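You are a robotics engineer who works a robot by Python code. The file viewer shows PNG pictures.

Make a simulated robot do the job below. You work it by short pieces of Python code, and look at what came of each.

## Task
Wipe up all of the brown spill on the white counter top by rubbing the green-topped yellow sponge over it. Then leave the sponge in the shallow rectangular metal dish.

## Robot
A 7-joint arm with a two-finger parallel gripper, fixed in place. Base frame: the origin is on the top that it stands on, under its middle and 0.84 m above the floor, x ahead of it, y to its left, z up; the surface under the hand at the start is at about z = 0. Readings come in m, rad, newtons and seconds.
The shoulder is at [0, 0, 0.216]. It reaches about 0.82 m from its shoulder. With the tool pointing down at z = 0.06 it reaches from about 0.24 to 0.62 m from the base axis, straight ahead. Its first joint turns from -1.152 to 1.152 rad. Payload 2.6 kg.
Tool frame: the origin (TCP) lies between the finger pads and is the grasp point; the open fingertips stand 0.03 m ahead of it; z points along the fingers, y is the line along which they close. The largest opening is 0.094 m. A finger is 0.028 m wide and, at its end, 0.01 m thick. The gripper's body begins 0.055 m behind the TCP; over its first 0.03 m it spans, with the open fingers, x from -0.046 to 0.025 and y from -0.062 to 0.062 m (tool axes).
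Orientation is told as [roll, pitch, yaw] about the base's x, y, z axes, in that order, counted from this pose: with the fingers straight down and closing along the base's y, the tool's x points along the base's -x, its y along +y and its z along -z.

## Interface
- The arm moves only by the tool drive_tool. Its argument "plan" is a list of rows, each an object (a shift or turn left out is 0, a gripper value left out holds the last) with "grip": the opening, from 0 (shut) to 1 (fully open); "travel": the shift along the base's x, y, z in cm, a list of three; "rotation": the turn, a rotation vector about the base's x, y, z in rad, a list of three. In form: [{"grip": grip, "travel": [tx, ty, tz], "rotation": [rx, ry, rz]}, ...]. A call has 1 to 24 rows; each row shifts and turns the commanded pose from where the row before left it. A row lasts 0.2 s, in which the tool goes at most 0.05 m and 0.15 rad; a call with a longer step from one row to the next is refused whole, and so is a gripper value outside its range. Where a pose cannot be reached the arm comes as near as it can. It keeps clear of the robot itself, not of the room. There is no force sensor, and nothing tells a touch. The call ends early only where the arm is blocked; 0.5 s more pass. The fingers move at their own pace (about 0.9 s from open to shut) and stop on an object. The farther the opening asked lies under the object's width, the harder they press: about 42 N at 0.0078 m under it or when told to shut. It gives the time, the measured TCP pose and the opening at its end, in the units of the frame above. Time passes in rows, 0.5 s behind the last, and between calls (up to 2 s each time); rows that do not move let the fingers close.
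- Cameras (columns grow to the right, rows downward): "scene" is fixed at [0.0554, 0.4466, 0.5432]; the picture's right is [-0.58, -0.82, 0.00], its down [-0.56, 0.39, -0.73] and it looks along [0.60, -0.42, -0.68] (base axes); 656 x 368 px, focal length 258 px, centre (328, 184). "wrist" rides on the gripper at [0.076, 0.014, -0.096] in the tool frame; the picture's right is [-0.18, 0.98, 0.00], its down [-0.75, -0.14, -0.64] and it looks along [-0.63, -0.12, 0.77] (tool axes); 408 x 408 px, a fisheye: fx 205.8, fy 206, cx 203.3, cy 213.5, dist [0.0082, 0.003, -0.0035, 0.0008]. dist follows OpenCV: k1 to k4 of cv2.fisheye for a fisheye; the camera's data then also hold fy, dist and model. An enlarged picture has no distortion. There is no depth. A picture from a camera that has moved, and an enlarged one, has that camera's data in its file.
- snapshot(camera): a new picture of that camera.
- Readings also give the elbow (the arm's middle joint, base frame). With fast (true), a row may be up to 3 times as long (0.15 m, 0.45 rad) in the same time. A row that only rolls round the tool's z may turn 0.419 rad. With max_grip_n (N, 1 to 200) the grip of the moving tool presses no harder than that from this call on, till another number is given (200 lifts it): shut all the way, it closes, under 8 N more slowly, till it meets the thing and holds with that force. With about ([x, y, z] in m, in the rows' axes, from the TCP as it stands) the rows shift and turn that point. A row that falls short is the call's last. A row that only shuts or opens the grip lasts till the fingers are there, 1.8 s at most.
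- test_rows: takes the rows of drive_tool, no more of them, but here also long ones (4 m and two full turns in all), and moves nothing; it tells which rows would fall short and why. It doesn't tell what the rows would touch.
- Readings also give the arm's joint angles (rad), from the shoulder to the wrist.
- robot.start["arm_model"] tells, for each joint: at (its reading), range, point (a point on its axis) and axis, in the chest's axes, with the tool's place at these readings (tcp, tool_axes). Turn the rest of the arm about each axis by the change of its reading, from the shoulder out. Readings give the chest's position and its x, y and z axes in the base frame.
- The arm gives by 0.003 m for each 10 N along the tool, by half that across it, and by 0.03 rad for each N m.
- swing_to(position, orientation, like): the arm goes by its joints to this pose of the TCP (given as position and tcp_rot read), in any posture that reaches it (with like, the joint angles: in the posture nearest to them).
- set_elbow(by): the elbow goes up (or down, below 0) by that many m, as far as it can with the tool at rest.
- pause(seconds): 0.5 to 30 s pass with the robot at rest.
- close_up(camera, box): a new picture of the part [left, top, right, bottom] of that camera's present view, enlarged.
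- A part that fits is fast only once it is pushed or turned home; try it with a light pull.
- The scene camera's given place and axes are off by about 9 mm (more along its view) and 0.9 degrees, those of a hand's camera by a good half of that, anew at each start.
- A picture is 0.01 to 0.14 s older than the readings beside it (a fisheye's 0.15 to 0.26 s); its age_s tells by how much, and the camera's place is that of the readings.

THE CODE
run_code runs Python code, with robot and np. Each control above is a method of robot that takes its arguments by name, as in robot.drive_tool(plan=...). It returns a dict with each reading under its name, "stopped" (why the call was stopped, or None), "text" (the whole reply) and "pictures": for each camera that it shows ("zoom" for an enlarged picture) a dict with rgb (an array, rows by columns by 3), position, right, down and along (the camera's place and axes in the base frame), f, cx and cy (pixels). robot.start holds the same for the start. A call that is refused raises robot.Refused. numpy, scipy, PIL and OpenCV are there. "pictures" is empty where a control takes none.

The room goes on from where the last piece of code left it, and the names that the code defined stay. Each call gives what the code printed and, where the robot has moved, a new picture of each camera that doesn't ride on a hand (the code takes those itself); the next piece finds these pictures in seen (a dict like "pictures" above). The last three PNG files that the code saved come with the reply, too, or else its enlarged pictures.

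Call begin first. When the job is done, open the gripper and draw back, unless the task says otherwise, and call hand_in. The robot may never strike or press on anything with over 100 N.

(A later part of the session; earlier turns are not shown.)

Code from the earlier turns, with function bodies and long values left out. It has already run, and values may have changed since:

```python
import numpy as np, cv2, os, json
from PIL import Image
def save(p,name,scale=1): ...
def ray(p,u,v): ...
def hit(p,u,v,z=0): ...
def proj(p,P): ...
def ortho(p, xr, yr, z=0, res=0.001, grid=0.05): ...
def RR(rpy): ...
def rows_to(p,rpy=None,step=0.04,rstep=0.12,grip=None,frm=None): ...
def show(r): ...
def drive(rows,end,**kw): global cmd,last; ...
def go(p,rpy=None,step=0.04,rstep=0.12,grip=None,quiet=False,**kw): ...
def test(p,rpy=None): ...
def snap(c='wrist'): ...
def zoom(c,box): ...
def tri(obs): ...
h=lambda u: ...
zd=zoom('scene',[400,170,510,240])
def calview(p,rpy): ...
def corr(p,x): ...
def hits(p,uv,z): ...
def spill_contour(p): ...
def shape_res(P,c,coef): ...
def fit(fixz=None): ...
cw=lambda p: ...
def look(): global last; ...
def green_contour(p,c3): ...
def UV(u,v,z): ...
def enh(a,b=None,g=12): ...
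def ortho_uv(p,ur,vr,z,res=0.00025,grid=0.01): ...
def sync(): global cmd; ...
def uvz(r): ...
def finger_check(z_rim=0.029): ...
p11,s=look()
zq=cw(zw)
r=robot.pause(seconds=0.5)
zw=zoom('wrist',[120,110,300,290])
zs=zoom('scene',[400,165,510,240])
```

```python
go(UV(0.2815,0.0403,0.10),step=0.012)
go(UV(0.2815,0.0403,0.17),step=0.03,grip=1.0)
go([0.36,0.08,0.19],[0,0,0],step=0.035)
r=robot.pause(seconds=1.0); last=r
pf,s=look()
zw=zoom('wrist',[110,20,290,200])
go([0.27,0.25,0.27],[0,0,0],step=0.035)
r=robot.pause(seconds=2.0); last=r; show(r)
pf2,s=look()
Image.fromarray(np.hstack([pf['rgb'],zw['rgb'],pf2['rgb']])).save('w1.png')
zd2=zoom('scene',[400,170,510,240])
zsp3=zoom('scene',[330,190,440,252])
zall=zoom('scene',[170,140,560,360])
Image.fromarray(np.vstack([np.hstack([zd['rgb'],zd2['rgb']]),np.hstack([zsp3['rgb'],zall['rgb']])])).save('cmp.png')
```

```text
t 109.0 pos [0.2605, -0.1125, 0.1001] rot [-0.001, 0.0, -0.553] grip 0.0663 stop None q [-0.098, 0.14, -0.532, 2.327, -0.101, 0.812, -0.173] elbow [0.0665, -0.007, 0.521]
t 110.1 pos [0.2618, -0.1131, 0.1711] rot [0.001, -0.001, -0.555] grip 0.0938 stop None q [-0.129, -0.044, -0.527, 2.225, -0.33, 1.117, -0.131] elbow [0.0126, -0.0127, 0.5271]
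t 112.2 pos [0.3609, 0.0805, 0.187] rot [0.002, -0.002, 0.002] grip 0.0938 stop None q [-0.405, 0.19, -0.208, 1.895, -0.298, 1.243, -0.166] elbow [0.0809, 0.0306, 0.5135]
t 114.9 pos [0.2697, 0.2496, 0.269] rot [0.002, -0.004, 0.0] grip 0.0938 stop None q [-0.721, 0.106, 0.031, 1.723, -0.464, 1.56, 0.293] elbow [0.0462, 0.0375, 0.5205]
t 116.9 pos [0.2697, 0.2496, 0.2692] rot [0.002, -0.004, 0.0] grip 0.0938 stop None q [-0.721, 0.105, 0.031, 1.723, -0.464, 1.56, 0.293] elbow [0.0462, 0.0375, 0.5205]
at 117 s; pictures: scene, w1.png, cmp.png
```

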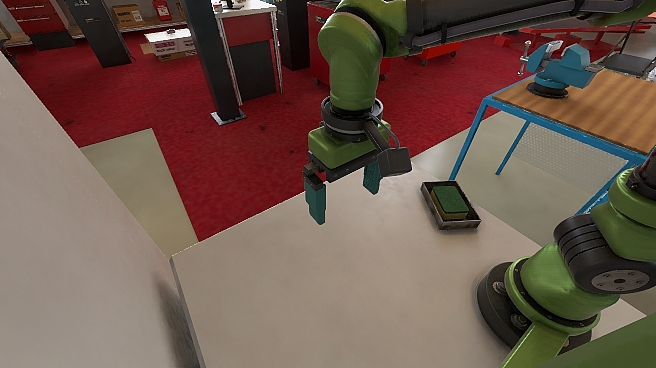

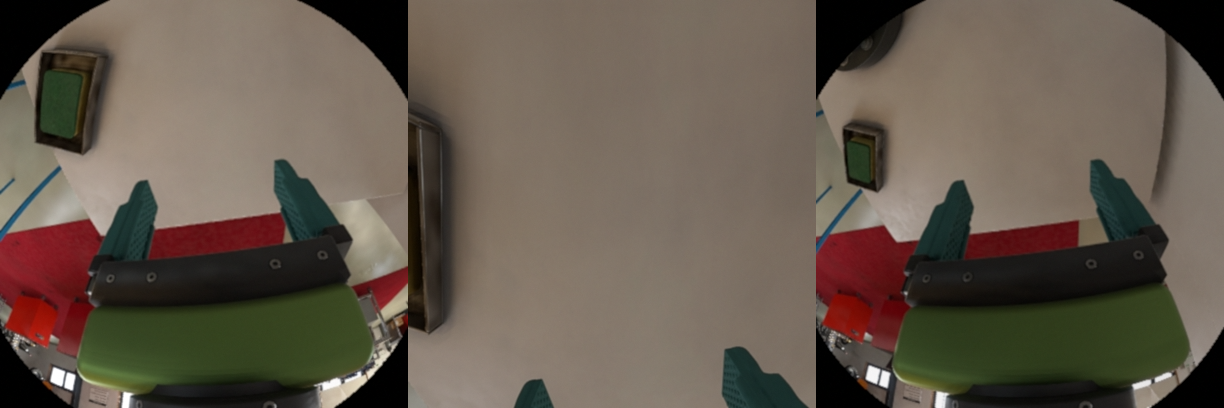

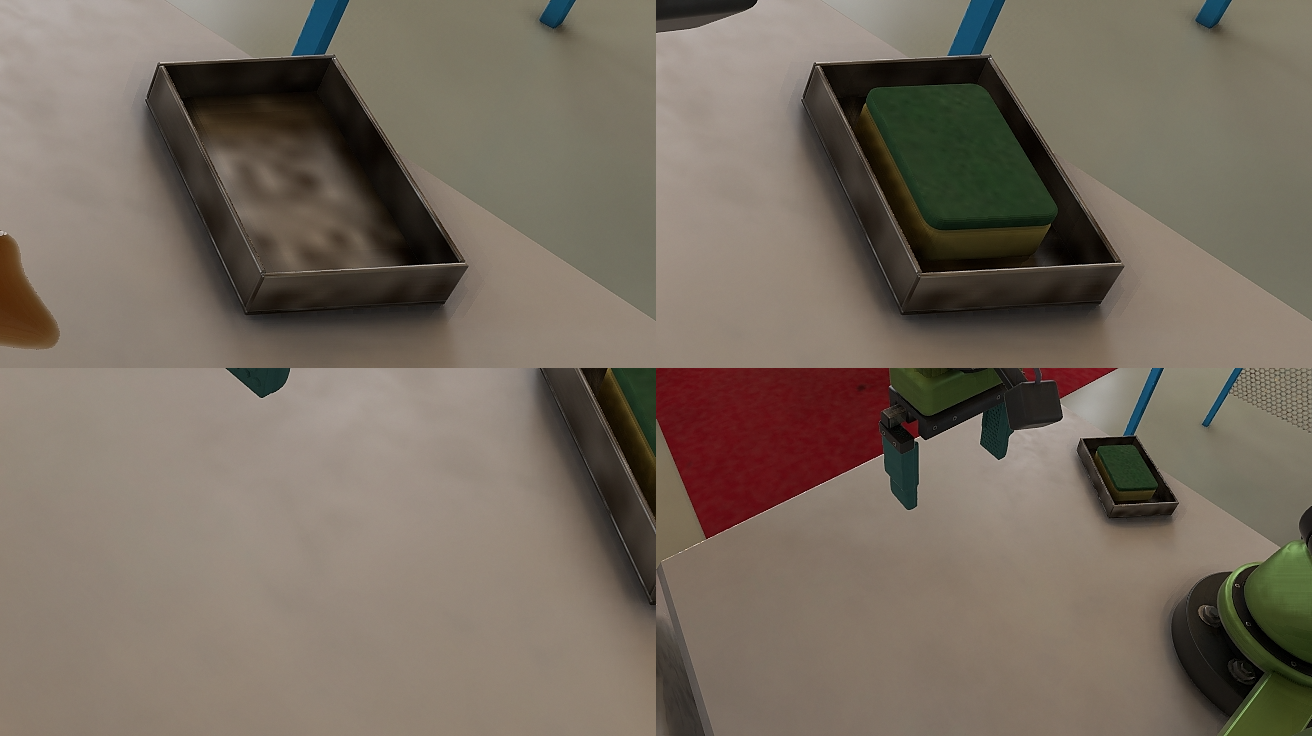

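Request:
hand_in()

```text
Handed in.
```

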